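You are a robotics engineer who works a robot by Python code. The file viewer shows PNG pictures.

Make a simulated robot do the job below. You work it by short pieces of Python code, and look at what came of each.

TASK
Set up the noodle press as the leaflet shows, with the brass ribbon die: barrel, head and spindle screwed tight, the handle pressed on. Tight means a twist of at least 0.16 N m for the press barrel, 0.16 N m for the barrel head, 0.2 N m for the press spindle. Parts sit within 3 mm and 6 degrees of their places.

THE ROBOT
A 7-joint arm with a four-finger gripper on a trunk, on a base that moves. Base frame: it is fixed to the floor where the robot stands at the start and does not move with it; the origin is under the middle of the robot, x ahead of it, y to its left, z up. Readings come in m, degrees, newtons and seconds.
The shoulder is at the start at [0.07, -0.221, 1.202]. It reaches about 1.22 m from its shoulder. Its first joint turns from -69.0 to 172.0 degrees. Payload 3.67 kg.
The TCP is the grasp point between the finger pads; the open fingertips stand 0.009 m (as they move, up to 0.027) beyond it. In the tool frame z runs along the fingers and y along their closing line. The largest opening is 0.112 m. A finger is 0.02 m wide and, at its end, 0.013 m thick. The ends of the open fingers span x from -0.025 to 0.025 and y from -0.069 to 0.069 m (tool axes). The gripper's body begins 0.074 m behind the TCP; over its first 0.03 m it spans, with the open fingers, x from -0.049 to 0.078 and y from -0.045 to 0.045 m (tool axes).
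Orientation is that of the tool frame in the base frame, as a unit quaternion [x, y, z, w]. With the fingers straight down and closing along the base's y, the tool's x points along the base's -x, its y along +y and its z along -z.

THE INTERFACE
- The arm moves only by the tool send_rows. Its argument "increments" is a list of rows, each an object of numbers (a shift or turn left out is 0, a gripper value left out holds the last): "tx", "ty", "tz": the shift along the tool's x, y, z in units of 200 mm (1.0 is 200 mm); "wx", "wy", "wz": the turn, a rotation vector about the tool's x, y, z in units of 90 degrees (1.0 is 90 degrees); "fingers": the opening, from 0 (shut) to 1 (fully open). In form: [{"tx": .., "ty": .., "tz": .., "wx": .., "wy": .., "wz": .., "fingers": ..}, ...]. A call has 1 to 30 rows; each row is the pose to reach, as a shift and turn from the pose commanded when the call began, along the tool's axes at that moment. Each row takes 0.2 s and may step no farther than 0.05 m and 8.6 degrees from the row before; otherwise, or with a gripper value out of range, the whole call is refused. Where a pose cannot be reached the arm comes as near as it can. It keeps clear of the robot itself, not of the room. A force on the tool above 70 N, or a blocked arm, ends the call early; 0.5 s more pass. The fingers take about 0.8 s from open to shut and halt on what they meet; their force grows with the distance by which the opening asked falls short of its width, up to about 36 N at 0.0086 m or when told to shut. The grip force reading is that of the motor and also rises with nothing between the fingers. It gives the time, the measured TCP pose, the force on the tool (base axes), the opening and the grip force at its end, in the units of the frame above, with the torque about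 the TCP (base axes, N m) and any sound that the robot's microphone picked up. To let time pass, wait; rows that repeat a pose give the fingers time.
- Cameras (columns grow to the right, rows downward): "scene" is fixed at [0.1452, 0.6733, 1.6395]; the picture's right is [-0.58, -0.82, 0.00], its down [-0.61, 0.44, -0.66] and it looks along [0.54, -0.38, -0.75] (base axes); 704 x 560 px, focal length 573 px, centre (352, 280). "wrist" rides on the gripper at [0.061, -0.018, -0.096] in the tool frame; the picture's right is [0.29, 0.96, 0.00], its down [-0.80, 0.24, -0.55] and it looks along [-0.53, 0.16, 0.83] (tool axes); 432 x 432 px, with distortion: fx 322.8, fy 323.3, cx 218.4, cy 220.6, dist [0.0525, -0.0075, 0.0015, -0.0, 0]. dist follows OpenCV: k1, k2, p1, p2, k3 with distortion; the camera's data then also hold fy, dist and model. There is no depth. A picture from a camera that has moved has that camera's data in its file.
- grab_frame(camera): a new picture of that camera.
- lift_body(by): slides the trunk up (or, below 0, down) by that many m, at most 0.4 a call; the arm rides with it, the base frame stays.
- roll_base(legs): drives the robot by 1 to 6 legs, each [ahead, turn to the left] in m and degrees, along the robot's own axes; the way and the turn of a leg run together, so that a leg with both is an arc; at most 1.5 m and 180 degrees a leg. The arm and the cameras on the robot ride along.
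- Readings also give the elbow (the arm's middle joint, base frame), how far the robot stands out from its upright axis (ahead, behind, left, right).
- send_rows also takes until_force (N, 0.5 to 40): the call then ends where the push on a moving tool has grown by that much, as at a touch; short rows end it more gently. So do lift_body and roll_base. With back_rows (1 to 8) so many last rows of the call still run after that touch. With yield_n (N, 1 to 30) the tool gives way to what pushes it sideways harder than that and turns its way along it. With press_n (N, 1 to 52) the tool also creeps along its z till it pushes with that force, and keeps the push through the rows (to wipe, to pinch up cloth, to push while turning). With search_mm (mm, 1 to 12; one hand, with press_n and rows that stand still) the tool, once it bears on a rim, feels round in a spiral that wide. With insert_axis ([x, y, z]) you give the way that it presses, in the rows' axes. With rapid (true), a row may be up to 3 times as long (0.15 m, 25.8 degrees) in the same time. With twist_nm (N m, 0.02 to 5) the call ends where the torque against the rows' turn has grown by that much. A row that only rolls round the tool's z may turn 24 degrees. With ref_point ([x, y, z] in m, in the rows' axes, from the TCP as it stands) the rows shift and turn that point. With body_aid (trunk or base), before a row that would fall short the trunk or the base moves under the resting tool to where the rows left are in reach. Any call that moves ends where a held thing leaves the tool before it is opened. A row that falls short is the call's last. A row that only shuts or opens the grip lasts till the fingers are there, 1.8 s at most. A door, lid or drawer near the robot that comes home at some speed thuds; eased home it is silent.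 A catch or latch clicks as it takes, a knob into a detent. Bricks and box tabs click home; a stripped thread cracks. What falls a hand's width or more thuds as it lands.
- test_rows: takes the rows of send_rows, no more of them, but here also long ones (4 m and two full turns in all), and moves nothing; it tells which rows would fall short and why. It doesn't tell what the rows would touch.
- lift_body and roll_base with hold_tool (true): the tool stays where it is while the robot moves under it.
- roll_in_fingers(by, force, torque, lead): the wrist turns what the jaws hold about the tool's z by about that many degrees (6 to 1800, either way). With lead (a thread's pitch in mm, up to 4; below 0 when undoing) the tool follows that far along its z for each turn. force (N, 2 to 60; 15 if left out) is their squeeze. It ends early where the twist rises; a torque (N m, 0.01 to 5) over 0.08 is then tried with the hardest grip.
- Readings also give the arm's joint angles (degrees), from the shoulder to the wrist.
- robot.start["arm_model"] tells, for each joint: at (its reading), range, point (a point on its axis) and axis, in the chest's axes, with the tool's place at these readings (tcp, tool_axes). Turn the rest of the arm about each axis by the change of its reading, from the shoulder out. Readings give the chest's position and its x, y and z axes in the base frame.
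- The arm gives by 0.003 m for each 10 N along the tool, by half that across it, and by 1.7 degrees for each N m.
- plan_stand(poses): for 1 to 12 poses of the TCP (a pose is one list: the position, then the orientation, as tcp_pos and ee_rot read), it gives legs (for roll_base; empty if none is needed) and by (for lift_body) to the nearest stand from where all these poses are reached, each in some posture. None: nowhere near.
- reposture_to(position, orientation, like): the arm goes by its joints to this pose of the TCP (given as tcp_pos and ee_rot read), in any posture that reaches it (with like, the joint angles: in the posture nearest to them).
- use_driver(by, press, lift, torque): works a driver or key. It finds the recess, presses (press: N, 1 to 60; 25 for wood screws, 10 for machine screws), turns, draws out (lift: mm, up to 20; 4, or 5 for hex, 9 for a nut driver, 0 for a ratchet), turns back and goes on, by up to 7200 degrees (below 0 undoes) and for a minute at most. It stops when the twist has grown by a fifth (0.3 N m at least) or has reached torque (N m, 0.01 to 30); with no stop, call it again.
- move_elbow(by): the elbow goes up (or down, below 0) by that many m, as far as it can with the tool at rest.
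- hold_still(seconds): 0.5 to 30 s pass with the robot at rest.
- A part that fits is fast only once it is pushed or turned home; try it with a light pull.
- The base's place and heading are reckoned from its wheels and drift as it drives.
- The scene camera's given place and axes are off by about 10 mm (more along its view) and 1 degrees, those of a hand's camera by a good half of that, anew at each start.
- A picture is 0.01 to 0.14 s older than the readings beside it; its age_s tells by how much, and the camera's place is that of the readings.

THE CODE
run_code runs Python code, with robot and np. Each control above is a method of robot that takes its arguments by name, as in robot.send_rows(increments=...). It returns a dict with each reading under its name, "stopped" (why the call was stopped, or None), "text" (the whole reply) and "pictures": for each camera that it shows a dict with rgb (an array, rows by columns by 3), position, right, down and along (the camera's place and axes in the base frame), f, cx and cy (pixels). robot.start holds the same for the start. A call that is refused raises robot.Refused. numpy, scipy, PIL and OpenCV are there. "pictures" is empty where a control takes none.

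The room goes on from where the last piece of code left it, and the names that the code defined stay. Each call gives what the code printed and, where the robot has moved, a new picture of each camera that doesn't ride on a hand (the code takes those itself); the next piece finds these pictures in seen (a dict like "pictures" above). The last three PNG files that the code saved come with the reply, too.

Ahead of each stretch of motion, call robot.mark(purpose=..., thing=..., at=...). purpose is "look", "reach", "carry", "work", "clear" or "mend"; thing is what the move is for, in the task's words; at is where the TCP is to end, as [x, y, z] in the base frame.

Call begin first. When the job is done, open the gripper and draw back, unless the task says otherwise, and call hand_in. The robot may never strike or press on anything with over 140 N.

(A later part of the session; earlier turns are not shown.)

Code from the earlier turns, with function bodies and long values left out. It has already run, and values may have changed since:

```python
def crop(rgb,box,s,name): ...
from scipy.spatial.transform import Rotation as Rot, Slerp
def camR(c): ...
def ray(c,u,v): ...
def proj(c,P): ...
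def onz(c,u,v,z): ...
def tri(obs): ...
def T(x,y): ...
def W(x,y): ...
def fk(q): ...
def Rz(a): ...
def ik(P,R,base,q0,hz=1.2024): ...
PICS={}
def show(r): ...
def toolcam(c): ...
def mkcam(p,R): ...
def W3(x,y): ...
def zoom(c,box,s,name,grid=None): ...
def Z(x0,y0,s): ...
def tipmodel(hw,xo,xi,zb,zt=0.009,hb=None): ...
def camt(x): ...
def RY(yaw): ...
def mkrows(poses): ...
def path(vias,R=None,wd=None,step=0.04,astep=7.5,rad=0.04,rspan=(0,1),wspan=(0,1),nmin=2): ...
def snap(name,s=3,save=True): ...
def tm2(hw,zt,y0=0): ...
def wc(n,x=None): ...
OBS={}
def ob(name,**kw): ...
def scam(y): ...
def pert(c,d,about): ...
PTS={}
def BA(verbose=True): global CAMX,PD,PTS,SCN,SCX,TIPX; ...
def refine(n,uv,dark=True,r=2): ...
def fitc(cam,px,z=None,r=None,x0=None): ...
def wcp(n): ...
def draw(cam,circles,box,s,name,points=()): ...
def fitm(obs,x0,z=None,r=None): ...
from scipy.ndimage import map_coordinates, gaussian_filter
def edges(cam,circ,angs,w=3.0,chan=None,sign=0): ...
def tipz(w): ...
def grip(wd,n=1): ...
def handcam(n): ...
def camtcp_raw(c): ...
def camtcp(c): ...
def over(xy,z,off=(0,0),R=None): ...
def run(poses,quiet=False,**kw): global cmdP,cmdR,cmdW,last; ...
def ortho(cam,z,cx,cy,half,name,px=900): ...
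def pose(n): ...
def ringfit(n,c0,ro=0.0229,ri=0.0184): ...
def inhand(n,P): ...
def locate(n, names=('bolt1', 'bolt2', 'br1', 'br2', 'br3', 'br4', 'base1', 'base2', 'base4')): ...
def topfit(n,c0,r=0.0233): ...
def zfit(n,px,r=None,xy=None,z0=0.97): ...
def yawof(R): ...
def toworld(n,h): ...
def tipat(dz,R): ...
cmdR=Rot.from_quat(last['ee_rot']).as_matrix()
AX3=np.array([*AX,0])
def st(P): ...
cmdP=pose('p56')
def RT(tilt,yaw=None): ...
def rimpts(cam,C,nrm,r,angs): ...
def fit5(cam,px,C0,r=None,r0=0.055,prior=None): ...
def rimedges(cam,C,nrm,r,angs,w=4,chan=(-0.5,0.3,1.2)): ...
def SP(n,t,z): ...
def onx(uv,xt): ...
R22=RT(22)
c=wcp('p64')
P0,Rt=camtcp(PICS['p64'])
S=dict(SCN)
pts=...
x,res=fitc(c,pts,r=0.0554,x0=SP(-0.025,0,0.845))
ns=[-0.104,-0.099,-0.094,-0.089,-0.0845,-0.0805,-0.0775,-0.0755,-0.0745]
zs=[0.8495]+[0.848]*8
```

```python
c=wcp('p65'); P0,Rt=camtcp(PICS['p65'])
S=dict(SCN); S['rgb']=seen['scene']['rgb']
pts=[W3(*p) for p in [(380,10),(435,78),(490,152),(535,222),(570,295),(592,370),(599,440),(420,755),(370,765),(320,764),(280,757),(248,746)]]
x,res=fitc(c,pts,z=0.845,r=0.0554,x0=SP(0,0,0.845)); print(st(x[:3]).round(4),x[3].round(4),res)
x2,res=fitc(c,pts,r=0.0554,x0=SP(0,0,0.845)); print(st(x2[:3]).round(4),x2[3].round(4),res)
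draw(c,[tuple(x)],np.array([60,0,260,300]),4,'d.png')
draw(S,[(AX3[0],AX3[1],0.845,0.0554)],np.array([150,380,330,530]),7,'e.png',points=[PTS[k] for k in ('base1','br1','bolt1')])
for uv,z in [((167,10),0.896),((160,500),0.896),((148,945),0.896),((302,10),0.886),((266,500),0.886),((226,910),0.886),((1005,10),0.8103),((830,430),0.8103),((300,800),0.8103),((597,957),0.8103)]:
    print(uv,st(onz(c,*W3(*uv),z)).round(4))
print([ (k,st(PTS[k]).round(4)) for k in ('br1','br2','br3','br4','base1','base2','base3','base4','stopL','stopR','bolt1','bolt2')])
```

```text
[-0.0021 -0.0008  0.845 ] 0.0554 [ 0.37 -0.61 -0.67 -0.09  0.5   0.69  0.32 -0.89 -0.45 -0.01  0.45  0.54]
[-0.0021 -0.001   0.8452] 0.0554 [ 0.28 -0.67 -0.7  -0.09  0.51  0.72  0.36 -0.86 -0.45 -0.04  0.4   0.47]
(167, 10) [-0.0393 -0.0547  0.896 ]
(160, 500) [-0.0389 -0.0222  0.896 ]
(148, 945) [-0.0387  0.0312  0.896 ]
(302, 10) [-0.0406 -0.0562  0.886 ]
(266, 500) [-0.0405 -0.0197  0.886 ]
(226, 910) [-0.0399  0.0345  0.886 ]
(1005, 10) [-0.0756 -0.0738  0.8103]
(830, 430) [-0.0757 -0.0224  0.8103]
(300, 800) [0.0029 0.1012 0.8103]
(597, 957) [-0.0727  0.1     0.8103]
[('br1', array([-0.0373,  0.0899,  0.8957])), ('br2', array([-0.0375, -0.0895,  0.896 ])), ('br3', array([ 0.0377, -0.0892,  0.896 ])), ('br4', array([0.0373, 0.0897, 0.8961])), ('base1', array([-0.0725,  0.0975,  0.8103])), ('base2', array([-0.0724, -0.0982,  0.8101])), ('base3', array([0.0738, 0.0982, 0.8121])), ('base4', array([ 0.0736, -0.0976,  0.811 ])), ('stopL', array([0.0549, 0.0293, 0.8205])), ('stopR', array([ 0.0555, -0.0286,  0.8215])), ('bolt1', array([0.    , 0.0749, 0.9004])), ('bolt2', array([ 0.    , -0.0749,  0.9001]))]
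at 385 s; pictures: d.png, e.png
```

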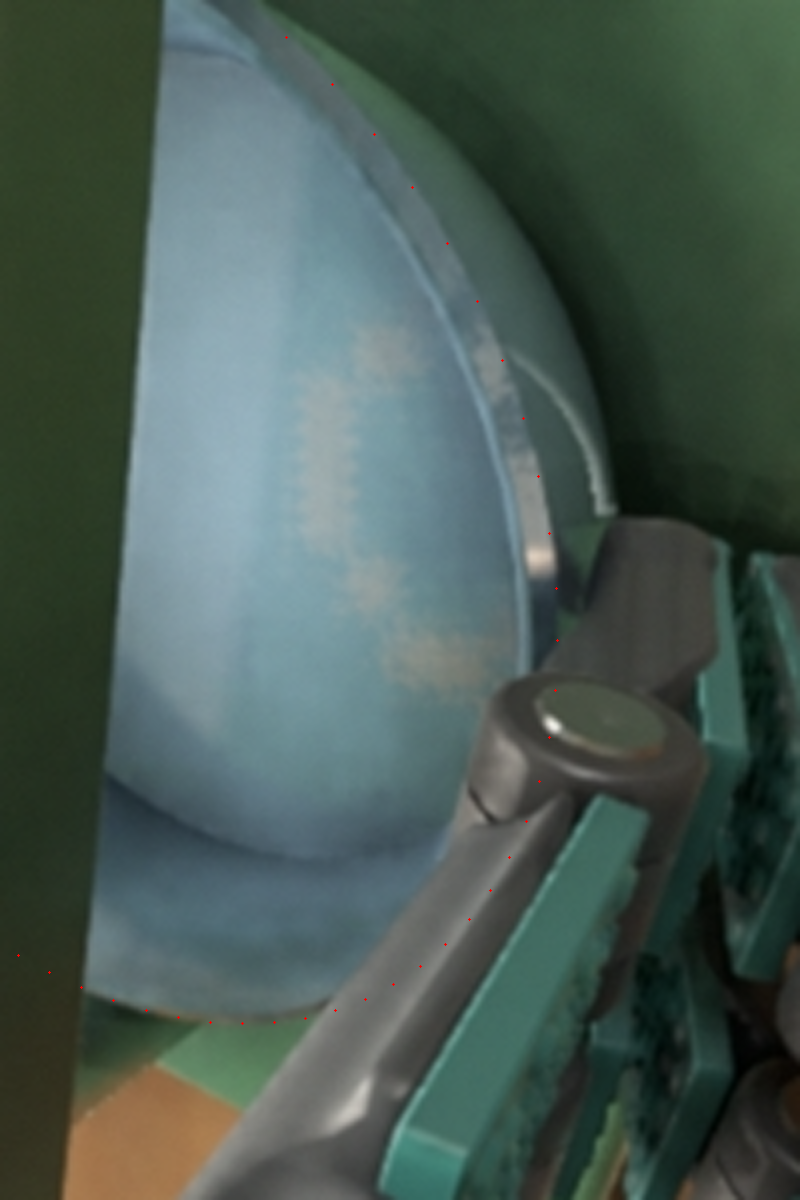

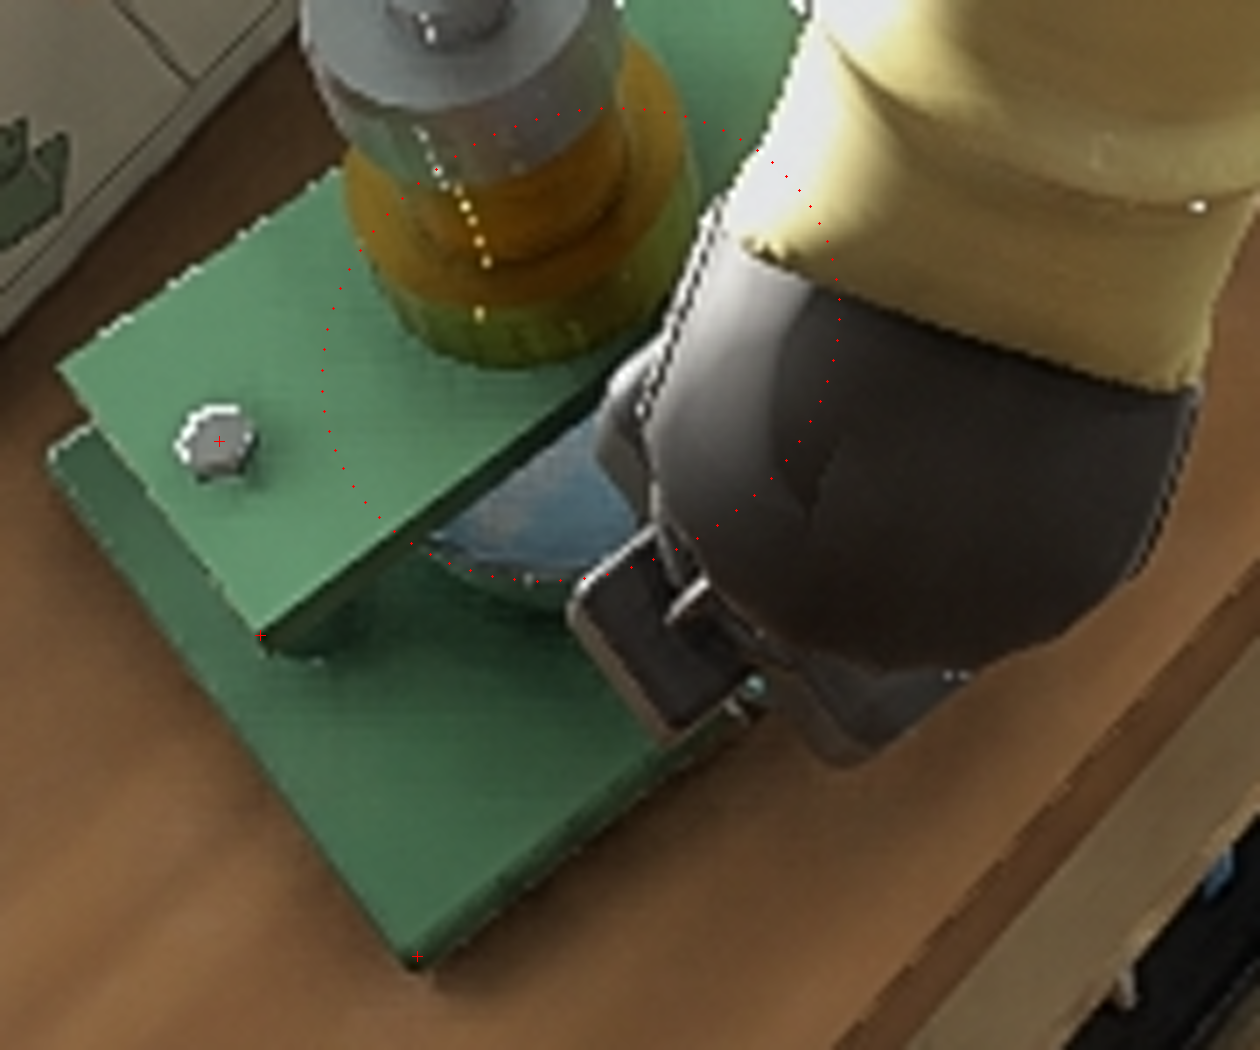

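```python
def lineedge(cam,A,B,n=14,w=6,lim=None):
    img=cam['rgb'].astype(float); out=[]
    for u in np.linspace(0,1,n):
        Pp=A+(B-A)*u; p,q=proj(cam,[Pp,Pp+(B-A)*0.01]); t=(q-p)/np.linalg.norm(q-p); nn=np.array([t[1],-t[0]])
        if not (3<p[0]<428 and 3<p[1]<428): continue
        s=np.arange(-w,w+.01,0.1); prof=0
        for o in (-2,-1,0,1,2):
            qq=p+s[:,None]*nn+o*t
            prof=prof+np.array([map_coordinates(img[...,k],[qq[:,1],qq[:,0]],order=3,mode='nearest') for k in range(3)])/5
        m=np.linalg.norm(np.gradient(prof,axis=1),axis=0); i=np.argmax(m)
        if 2<i<len(s)-3: out.append(p+s[i]*nn)
    return out
zoom(c,(0,100,240,330),5,'d.png')
zoom(c,(200,0,400,170),6,'e.png')
for nme in ('p62','p63','p64','p65'):
    cc=wcp(nme); print(nme,st(pose(nme)).round(4),st(PICS[nme]['tcp']).round(4),st(PICS[nme]['cmdP']).round(4),st(camtcp_raw(PICS[nme])[0]).round(4), np.degrees(Rot.from_matrix(PICS[nme]['cmdR'].T@camtcp(PICS[nme])[1]).as_rotvec()).round(2))
```

```text
p62 [-0.076   0.0011  0.8542] [-0.0764  0.0002  0.854 ] [-0.0764  0.001   0.854 ] [-0.0753  0.0021  0.8554] [ 0.12 -0.02 -0.17]
p63 [-0.0761  0.0008  0.8544] [-0.0765 -0.0003  0.8543] [-0.0764  0.001   0.854 ] [-0.0755  0.0017  0.8557] [ 0.11 -0.01 -0.18]
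p64 [-0.1075 -0.0004  0.8509] [-0.1073 -0.0009  0.8506] [-0.108   0.0005  0.851 ] [-0.1073 -0.0007  0.8522] [-0.01 -0.31 -0.01]
p65 [-0.074   0.0014  0.8472] [-0.0741  0.0011  0.847 ] [-0.0745  0.0008  0.848 ] [-0.0734  0.0022  0.8478] [ 0.   -0.27 -0.05]
at 385 s; pictures: d.png, e.png
```

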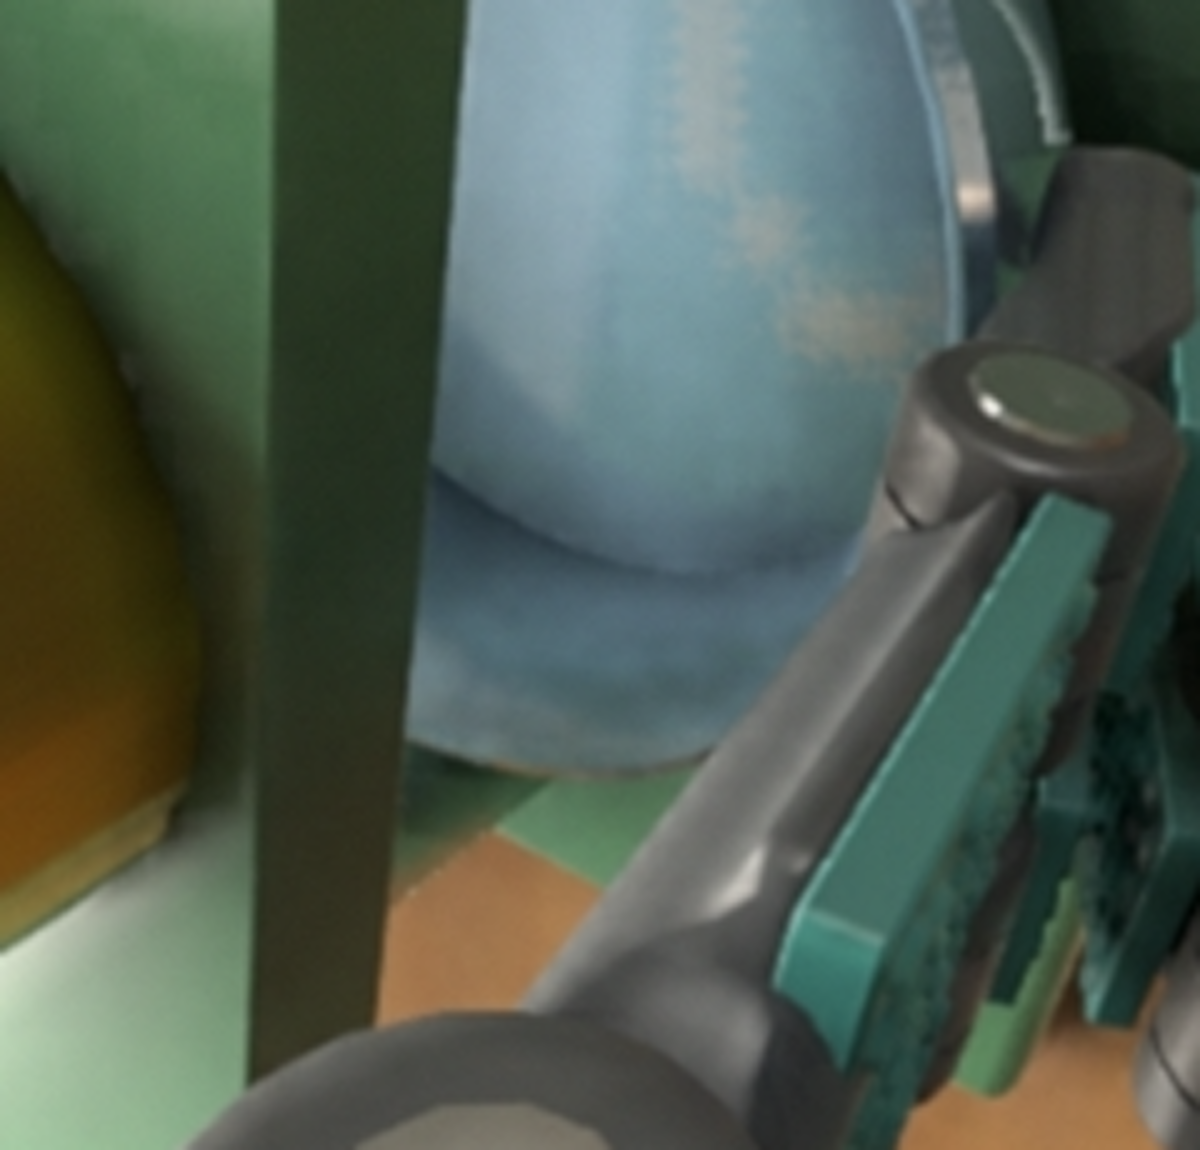

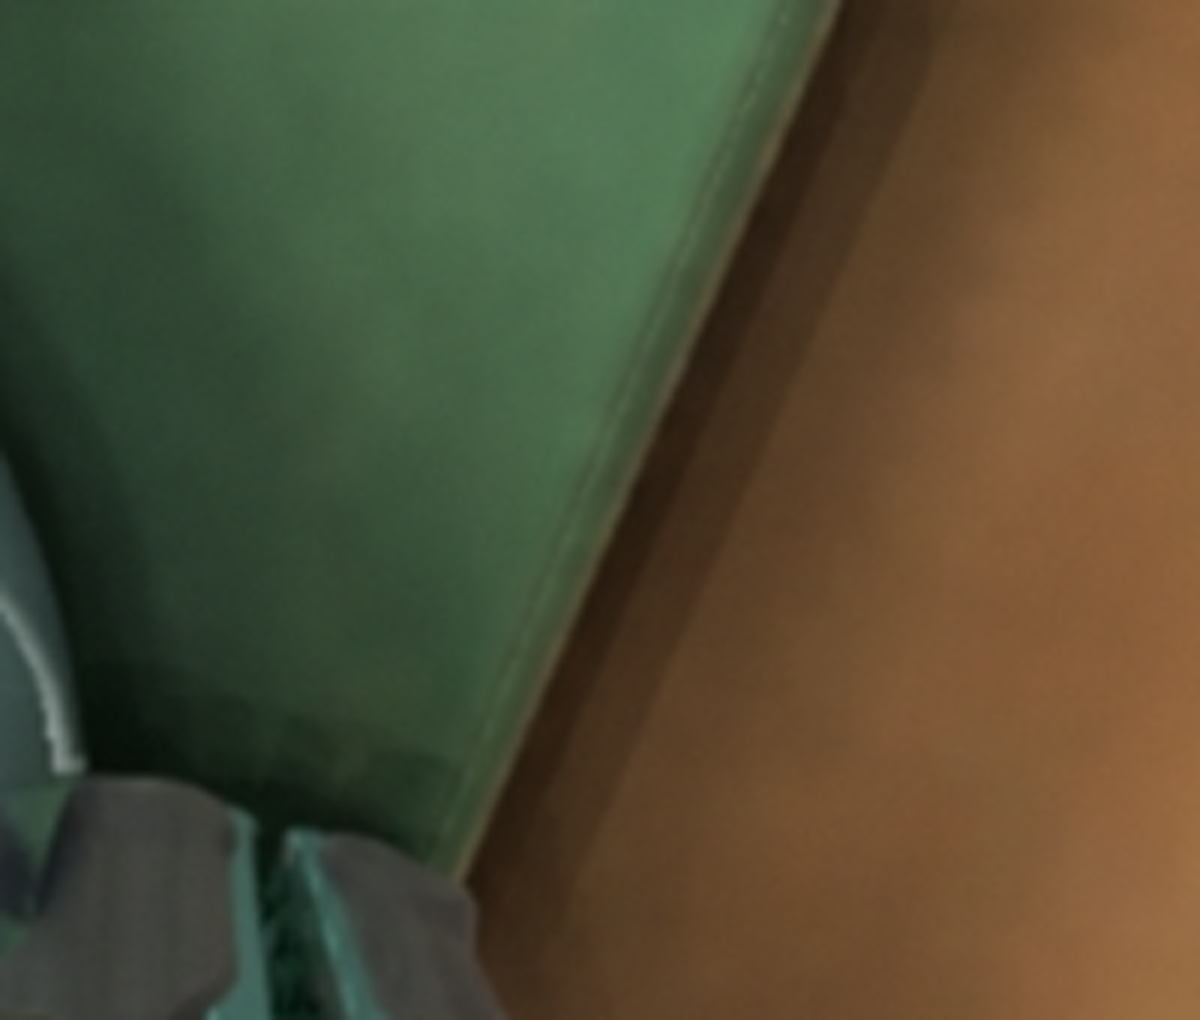

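```python
run([(SP(n,0.0008,0.848),cmdR,None) for n in (-0.0738,-0.0731,-0.0725)],until_force=3)
snap('p66')
print(st(cmdP),st(pose('p66')))
c=wcp('p66')
A1=list(range(185,250,4))+list(range(84,112,3))
e=rimedges(c,SP(0,-0.001,0.845),[0,0,1],0.0554,A1,w=4)
x,res=fitc(c,e,z=0.845,r=0.0554,x0=SP(0,0,0.845)); print(st(x[:3]).round(4),res)
c5=wcp('p65'); e5=rimedges(c5,SP(-0.002,-0.001,0.845),[0,0,1],0.0554,A1,w=4)
x5,res=fitc(c5,e5,z=0.845,r=0.0554,x0=SP(0,0,0.845)); print(st(x5[:3]).round(4),res)
for cc in (c5,c):
    q=lineedge(cc,SP(-0.039,-0.05,0.896),SP(-0.039,0.025,0.896)); print(np.median([st(onz(cc,*p,0.896))[0] for p in q]).round(4))
    q=lineedge(cc,SP(-0.0765,-0.07,0.8103),SP(-0.0765,-0.028,0.8103)); print(np.median([st(onz(cc,*p,0.8103))[0] for p in q]).round(4))
draw(c,[tuple(x)],np.array([60,0,260,300]),4,'d.png')
```

```text
{'t': 386.1, 'stopped': None, 'tcp_pos': [0.5035, 0.5991, 0.8472], 'ee_rot': [0.748, -0.636, 0.122, -0.147], 'contact_force': [0.3, -0.5, -0.1], 'torque': [-0.01, 0.04, 0.0], 'grip_width': 0.0019, 'grip_force': 0.0, 'joint angles': [121.2, -3.3, 26.1, 97.6, -76.2, -40.0, 34.1]}
["joints allow a turn about the tool's z of: [140.0, -200.0]"]
cmd [0.5024 0.5995 0.848 ]
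p66 camtcp [0.503  0.5997 0.8474] read [0.5035 0.5991 0.8472] cmd [0.5024 0.5995 0.848 ]
[-0.0725  0.0008  0.848 ] [-0.0719  0.0008  0.8474]
[-0.0001 -0.001   0.845 ] [ 1.06 -1.65  0.72 -1.39  0.67 -0.41  0.11  0.03  0.19  0.15  0.11  0.22  0.33  0.37  0.36  0.39  2.68 -0.96 -0.79  2.04 -1.52  0.14 -0.07]
[-0.0019 -0.0014  0.845 ] [ 1.64 -1.24  0.76  0.57 -1.15 -0.73  0.04  0.17  0.1   0.06  0.03 -0.03  0.05 -0.09 -0.08 -0.07  0.14 -0.78  1.38  2.83 -1.87 -2.1  -1.07 -0.07
  0.69  0.75]
-0.0389
-0.0766
-0.0382
-0.0763
at 386 s; pictures: scene, p66.png, d.png
```

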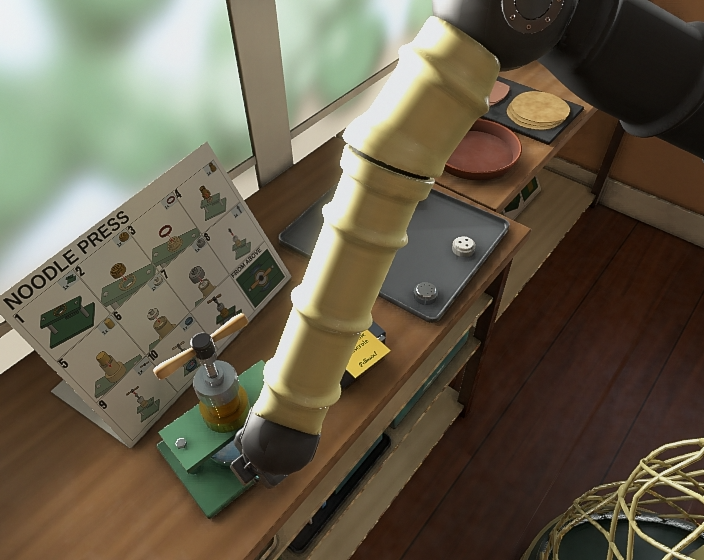

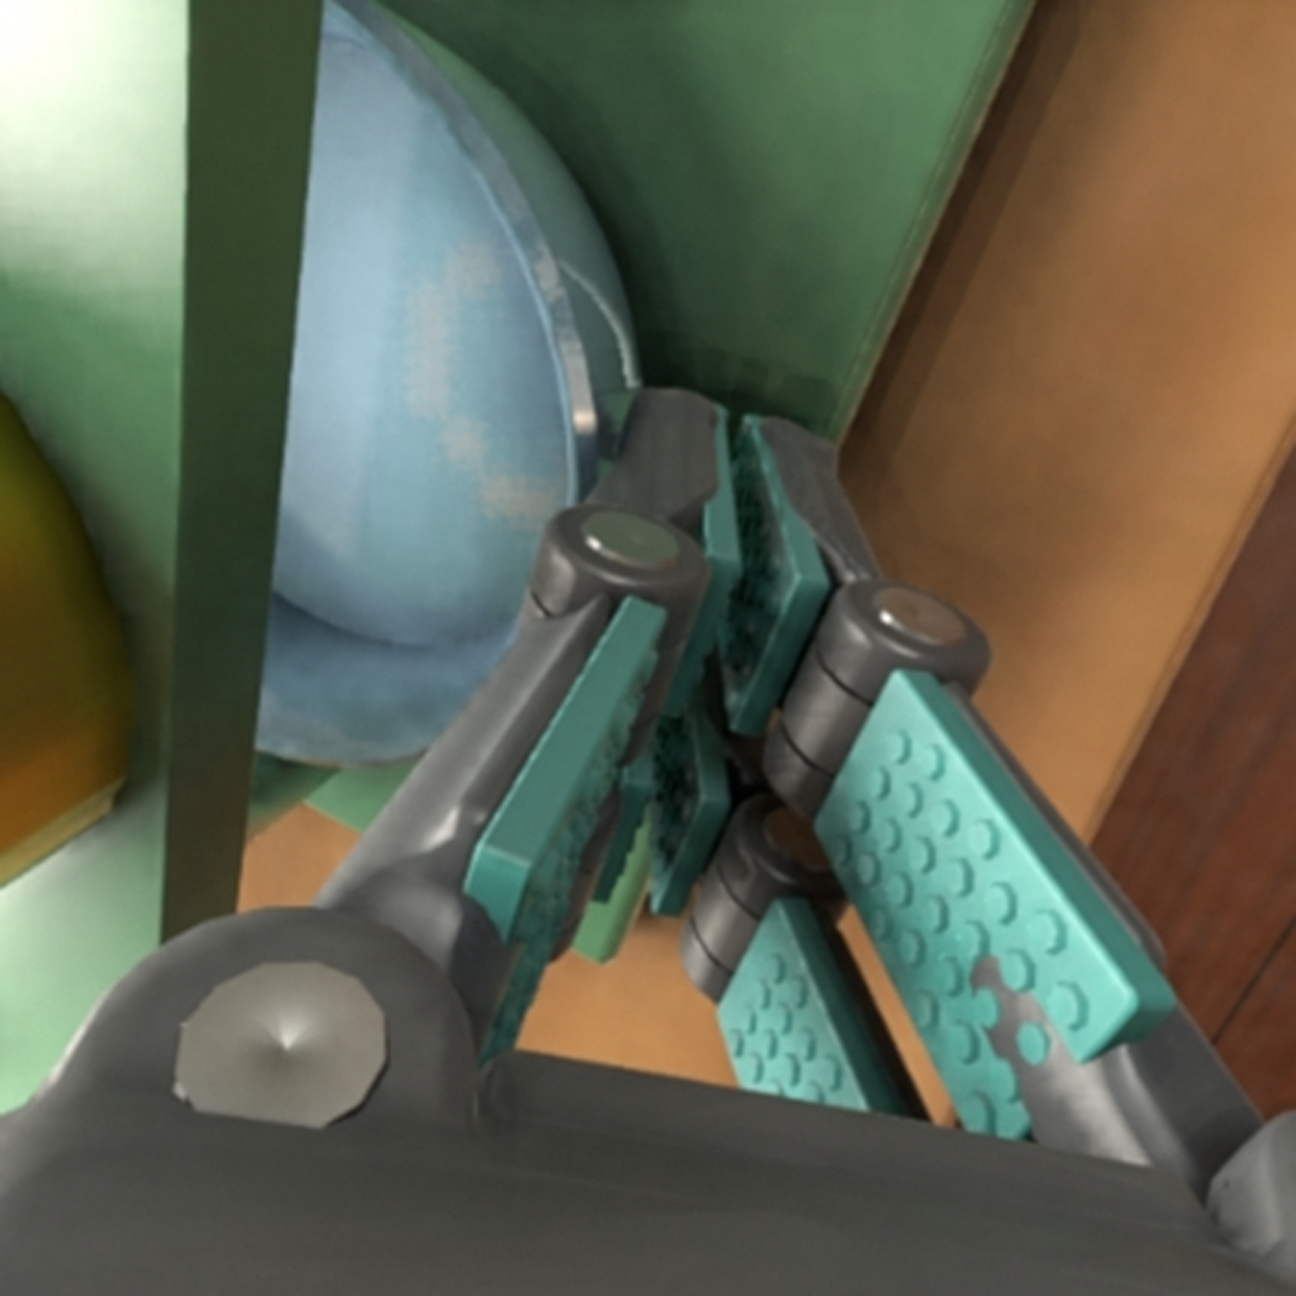

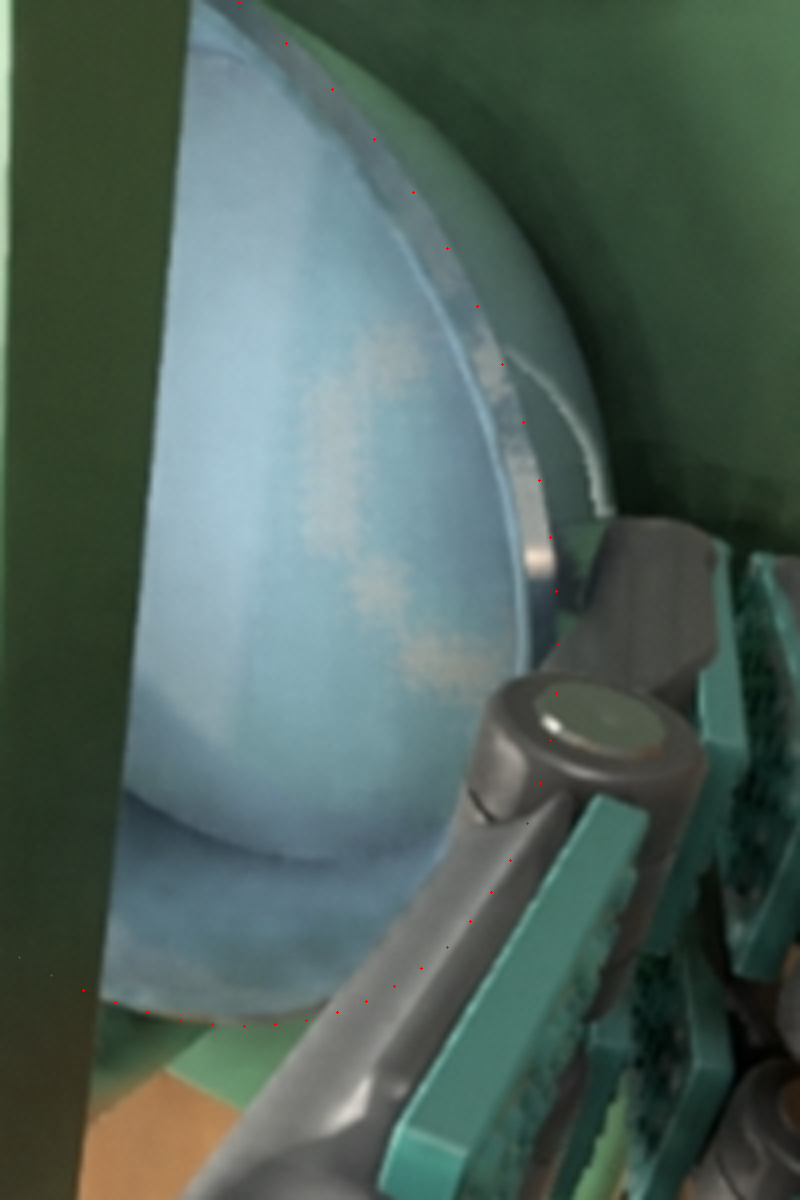

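```python
end=SP(-0.18,-0.09,0.99)
robot.mark(purpose='clear',thing='bowl',at=[float(v) for v in end])
run(path([SP(-0.112,0.0008,0.851),end],wd=0.112,step=0.03,rad=0.025,wspan=(0.45,1)))
snap('p67')
sc=robot.grab_frame(camera='scene')
S=dict(SCN); S['rgb']=sc['pictures']['scene']['rgb']
draw(S,[(AX3[0],AX3[1],0.845,0.0554)],np.array([140,310,330,530]),6,'e.png',points=[PTS[k] for k in ('base1','base2','br1','br2','bolt1','bolt2')])
```

```text
{'t': 388.4, 'stopped': None, 'tcp_pos': [0.4112, 0.4898, 0.9893], 'ee_rot': [0.749, -0.635, 0.125, -0.146], 'contact_force': [-0.6, -0.1, 0.7], 'torque': [-0.01, -0.01, 0.0], 'grip_width': 0.1117, 'grip_force': 0.0, 'joint angles': [140.3, -0.1, 33.3, 119.2, -72.6, -43.3, 40.4]}
["joints allow a turn about the tool's z of: [90.0, -210.0]"]
cmd [0.4107 0.4927 0.99  ]
p67 camtcp [0.411  0.4911 0.9891] read [0.4112 0.4898 0.9893] cmd [0.4107 0.4927 0.99  ]
at 388 s; pictures: scene, p67.png, e.png
```

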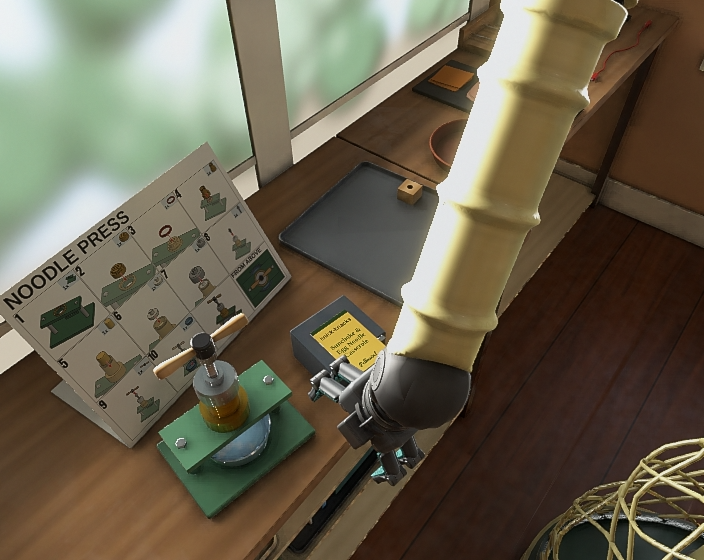

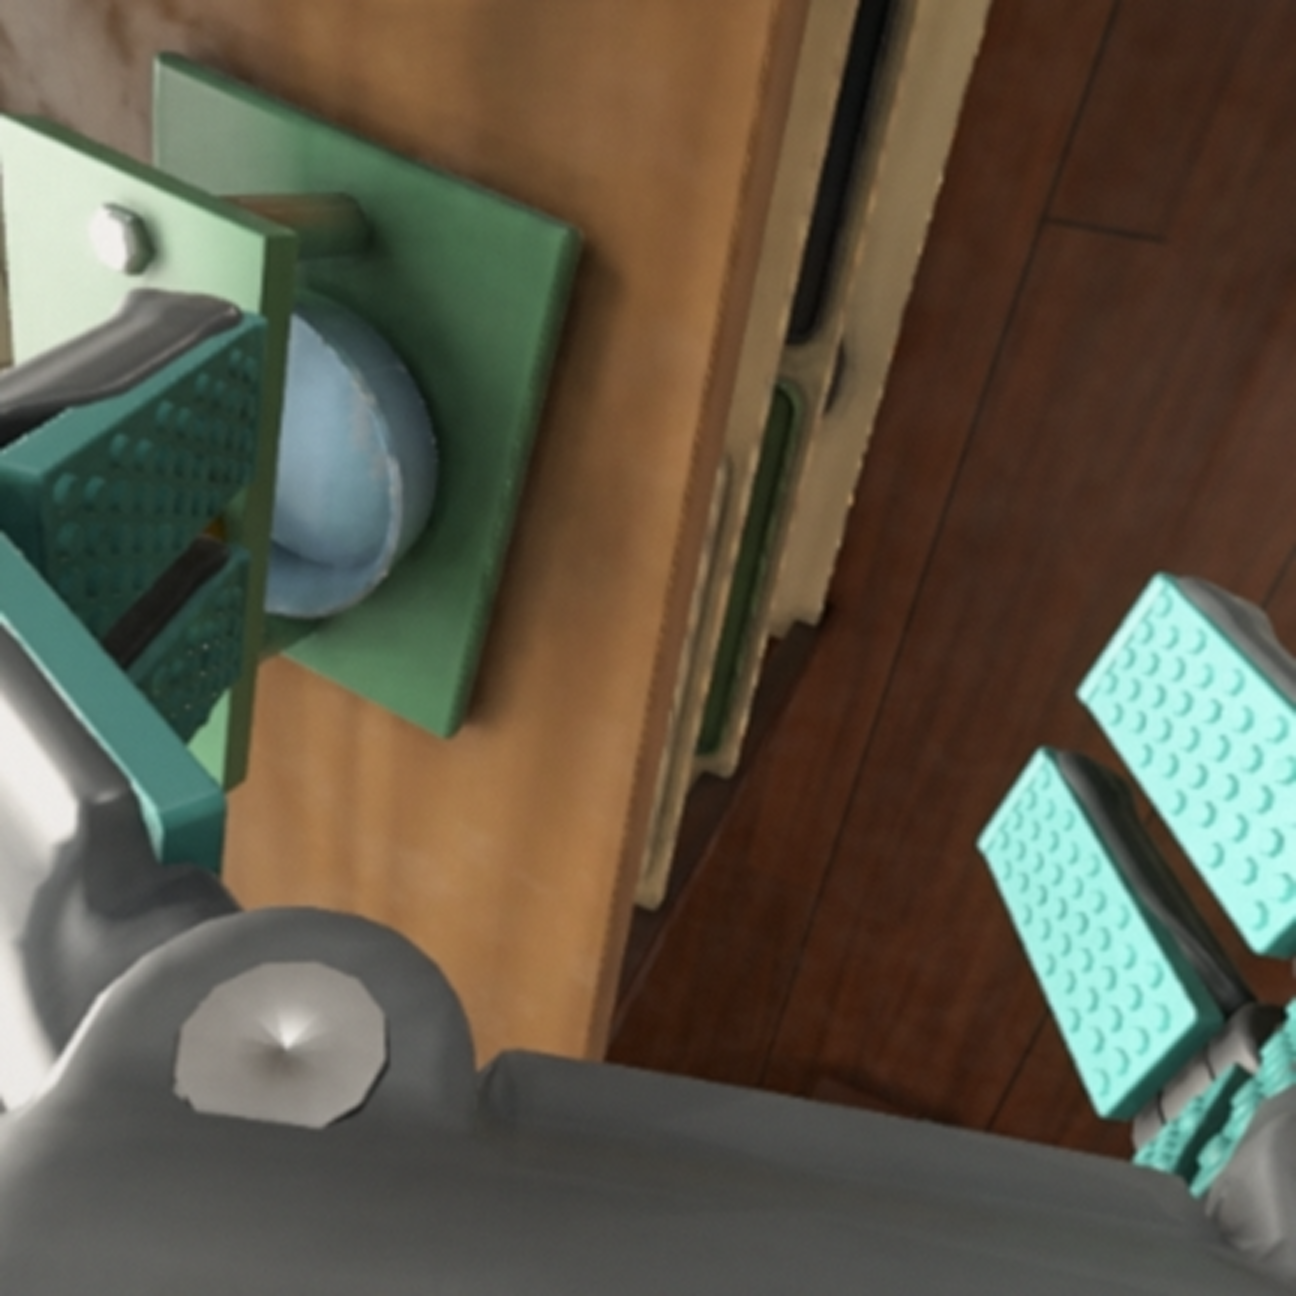

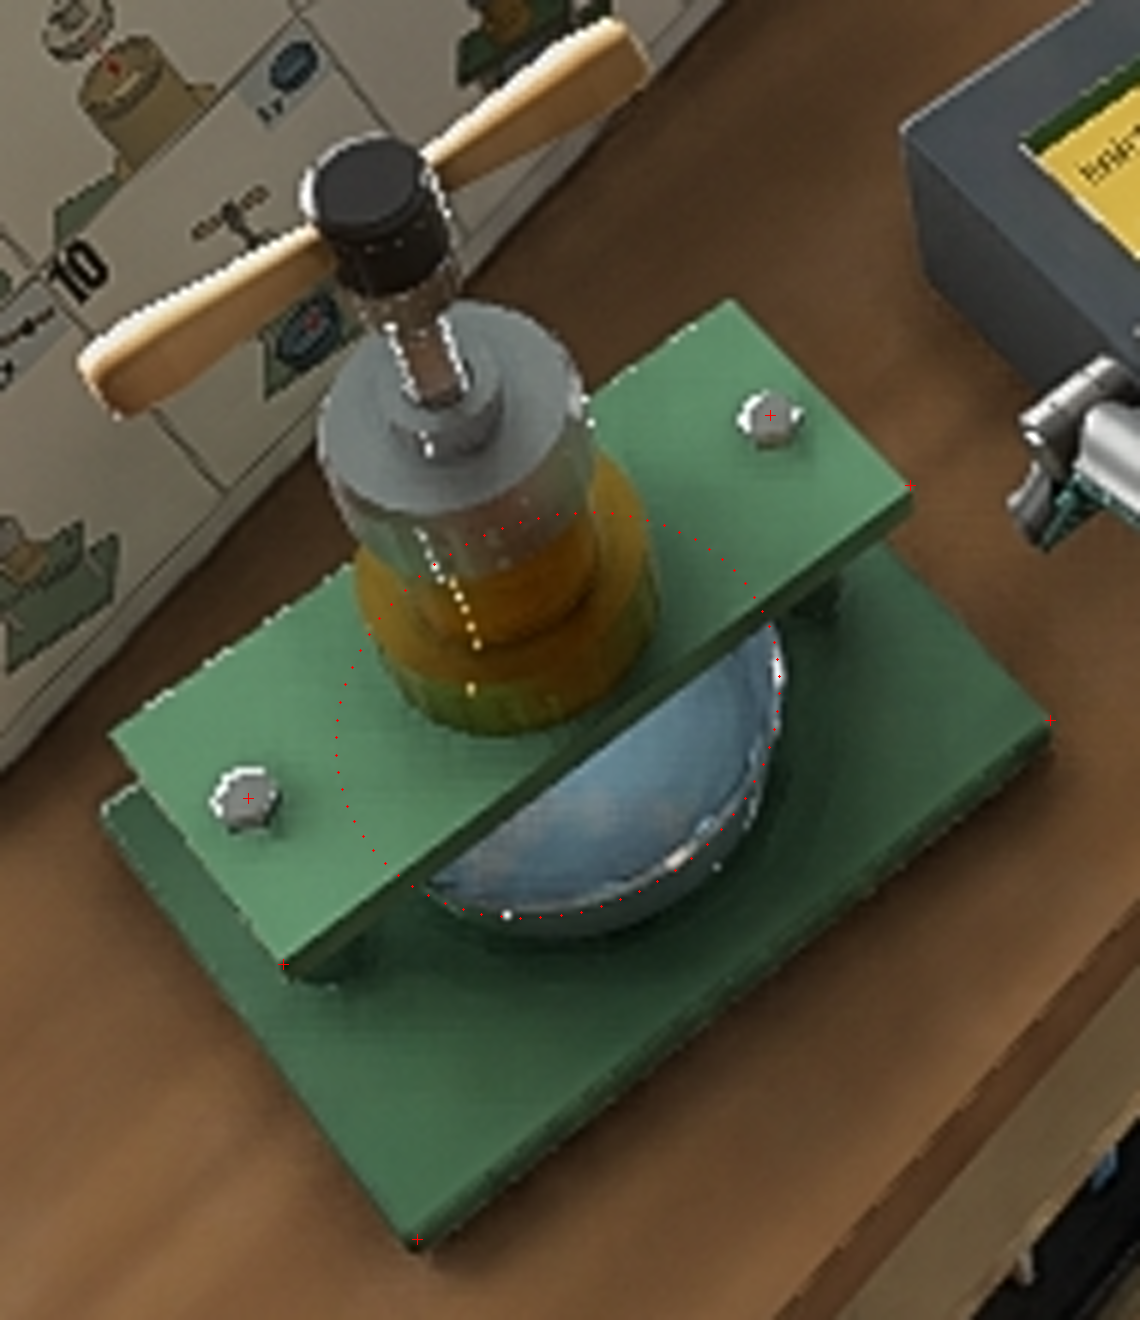

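```python
c=wcp('p67')
zoom(c,(0,0,216,280),5,'d.png')
# averaged scene picture for less grain
ims=[robot.grab_frame(camera='scene')['pictures']['scene']['rgb'].astype(float) for _ in range(4)]
S['rgb']=np.mean(ims,0).round().astype(np.uint8)
draw(S,[(AX3[0],AX3[1],0.845,0.0554)],np.array([195,395,290,480]),13,'e.png')
zoom(S,(195,395,290,480),13,'f.png')
```

```text
at 388 s; pictures: d.png, e.png, f.png
```

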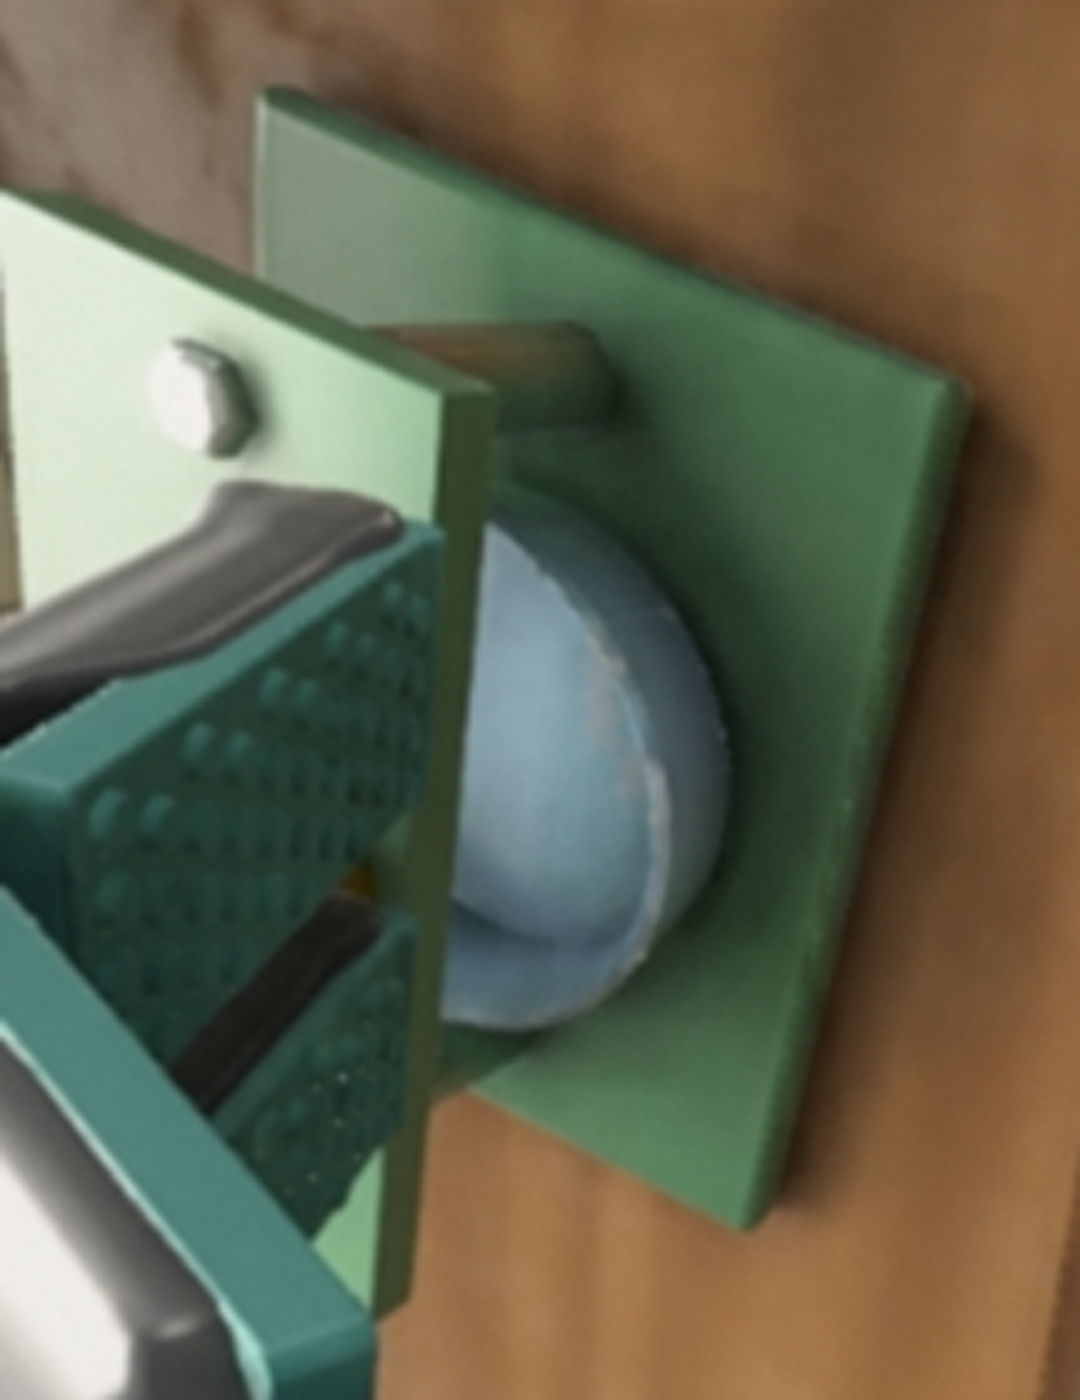

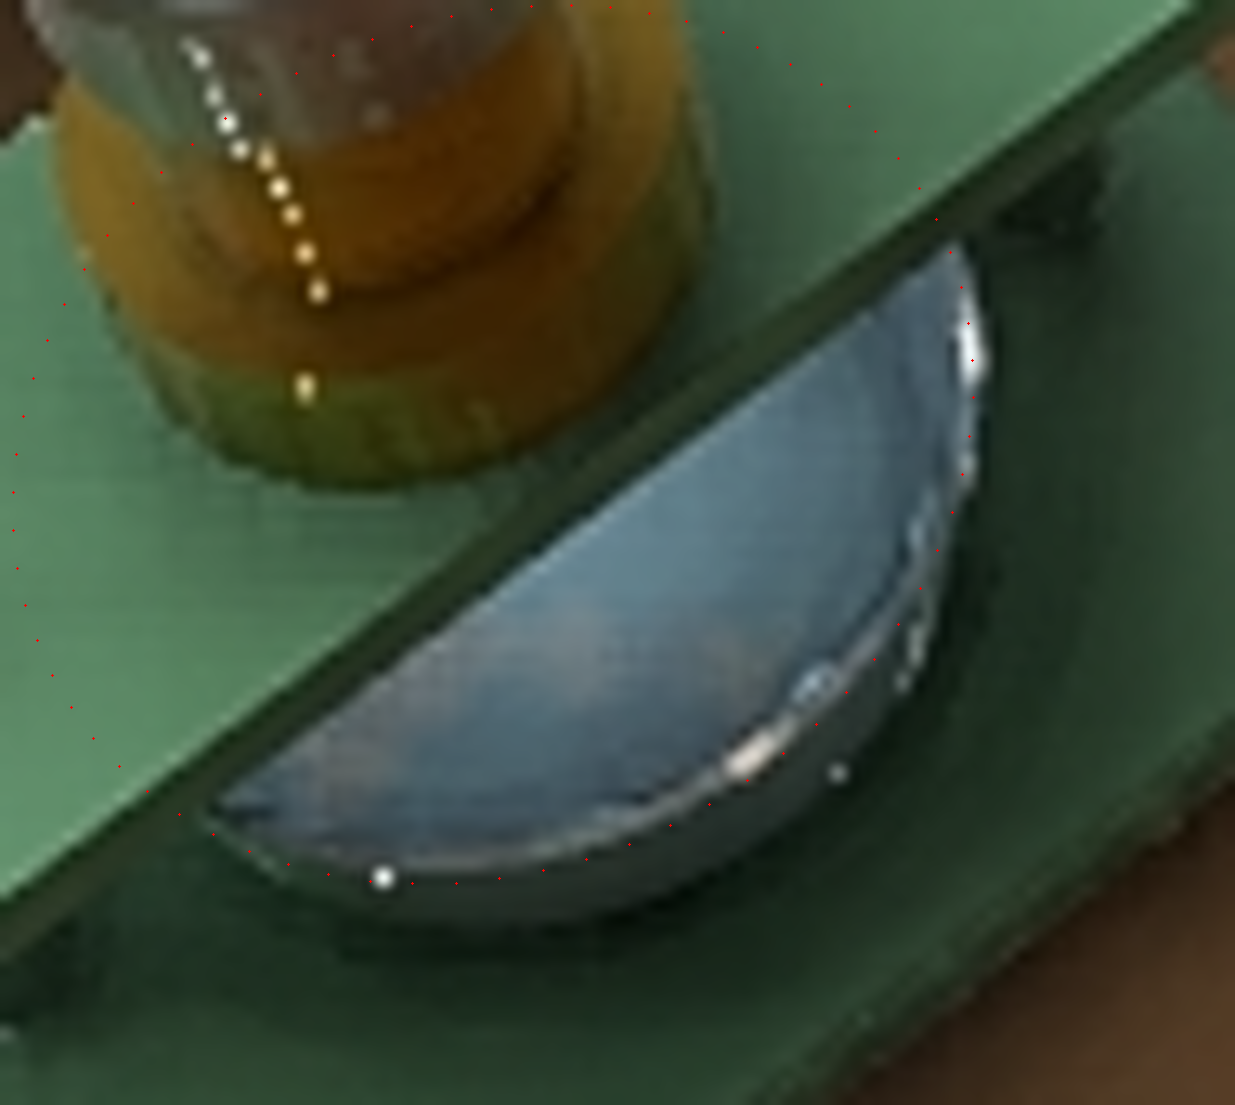

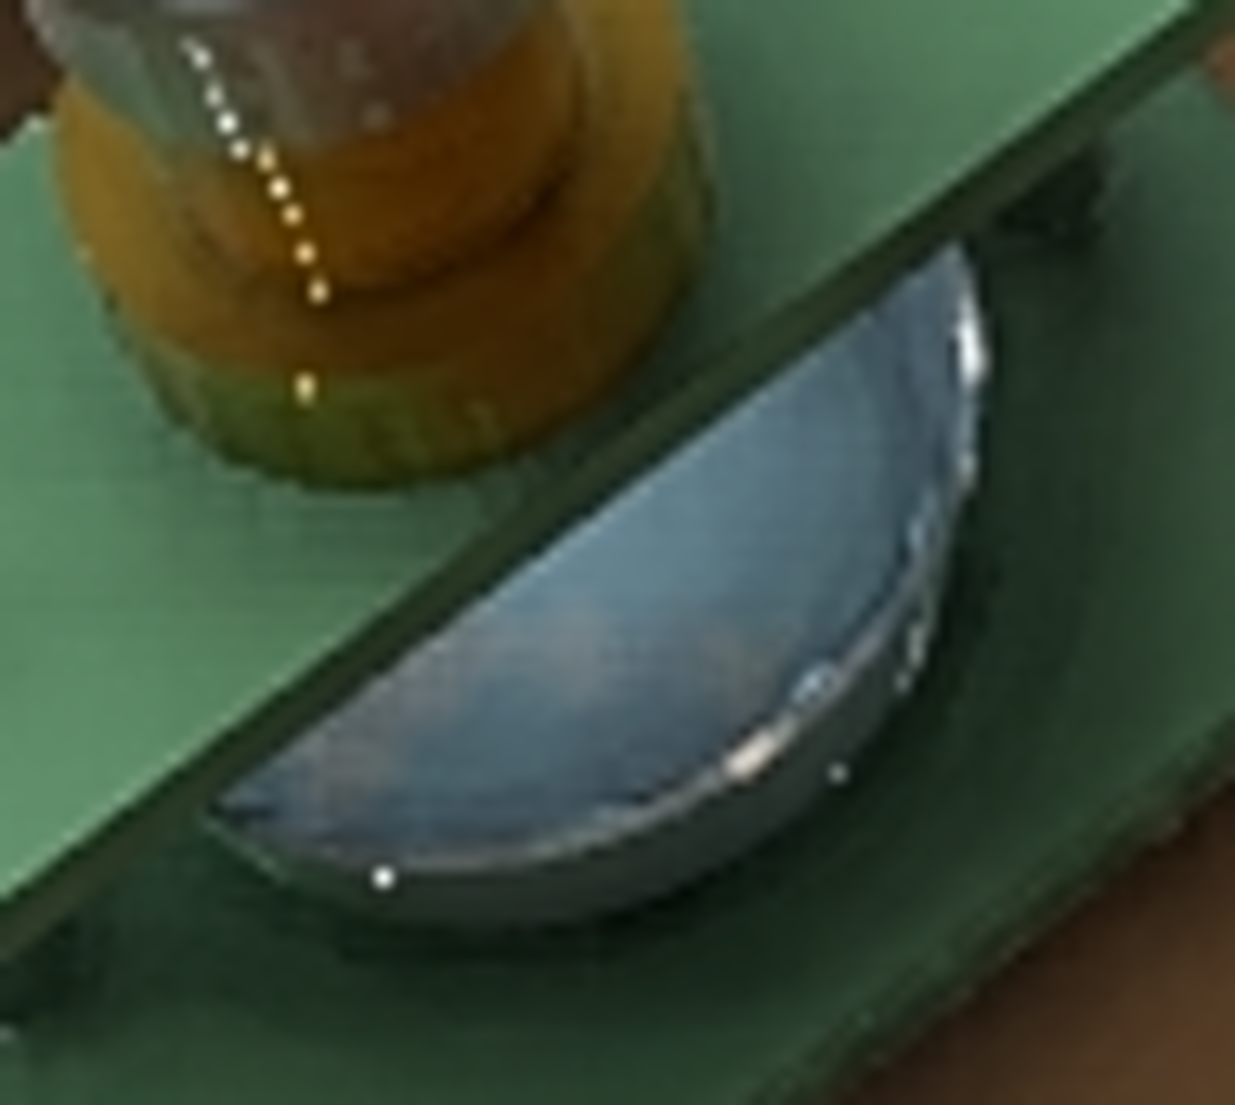

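```python
W5=lambda x,y:np.array([(x+0.5)/5-0.5,(y+0.5)/5-0.5])
ob('br2',p67=W5(441,394)); ob('bolt2',p67=W5(181,396)); ob('base2',p67=W5(942,388)); ob('base1',p67=W5(746,1222)); ob('base4',p67=W5(265,103))
for k in ('br2','bolt2','base2','base1','base4'): print(k,((proj(wc('p67'),PTS[k])[0]+.5)*5).round(0),((OBS[k]['p67']+.5)*5).round(0))
locate('p67')
c=wcp('p67')
pw=[W5(*p) for p in [(492,512),(540,552),(585,605),(625,668),(652,735),(668,800),(668,870),(655,935),(625,985),(580,1018),(520,1032),(470,1028),(445,1021)]]
W13=lambda x,y:np.array([195+(x+0.5)/13-0.5,395+(y+0.5)/13-0.5])
psn=[W13(*p) for p in [(962,250),(976,300),(981,400),(975,470),(925,595),(875,660),(790,740),(700,800),(600,845),(500,870),(420,873),(330,862),(250,838)]]
for nm,cam,px in (('wrist',c,pw),('scene',S,psn)):
    for z in (0.844,0.845,0.846):
        x,res=fitc(cam,px,z=z,r=0.0554,x0=SP(0,0,z)); print(nm,st(x[:3]).round(4),res.std().round(2))
x,res=fitm([(c,pw),(S,psn)],np.r_[SP(0,0,0.845),0.0554]); print('both',st(x[:3]).round(4),x[3].round(4),res)
draw(c,[(AX3[0],AX3[1],0.845,0.0554)],np.array([60,70,180,230]),8,'d.png')
```

```text
br2 [436. 381.] [442. 394.]
bolt2 [187. 389.] [182. 396.]
base2 [947. 376.] [942. 388.]
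base1 [ 753. 1222.] [ 746. 1222.]
base4 [256.  85.] [266. 104.]
p67 dev [-0.7 -1.8  0.9] [-0.15 -0.15  0.02] res 1.7 pose [0.4103 0.4892 0.9899]
wrist [ 0.0004 -0.0002  0.844 ] 0.35
wrist [-0.0001 -0.0008  0.845 ] 0.28
wrist [-0.0006 -0.0014  0.846 ] 0.22
scene [ 0.0006 -0.0018  0.844 ] 0.3
scene [ 0.0002 -0.0017  0.845 ] 0.29
scene [-0.0003 -0.0015  0.846 ] 0.29
both [-0.0001 -0.0015  0.846 ] 0.0557 [ 0.3  0.2 -0.1  0.  -0.1  0.2 -0.2  0.4  0.5  0.3 -0.  -0.  -0.1 -0.3 -0.2 -0.2  0.4  0.5 -0.  -0.5 -0.5 -0.3  0.1 -0.1 -0.1  0. ]
at 388 s; pictures: d.png
```

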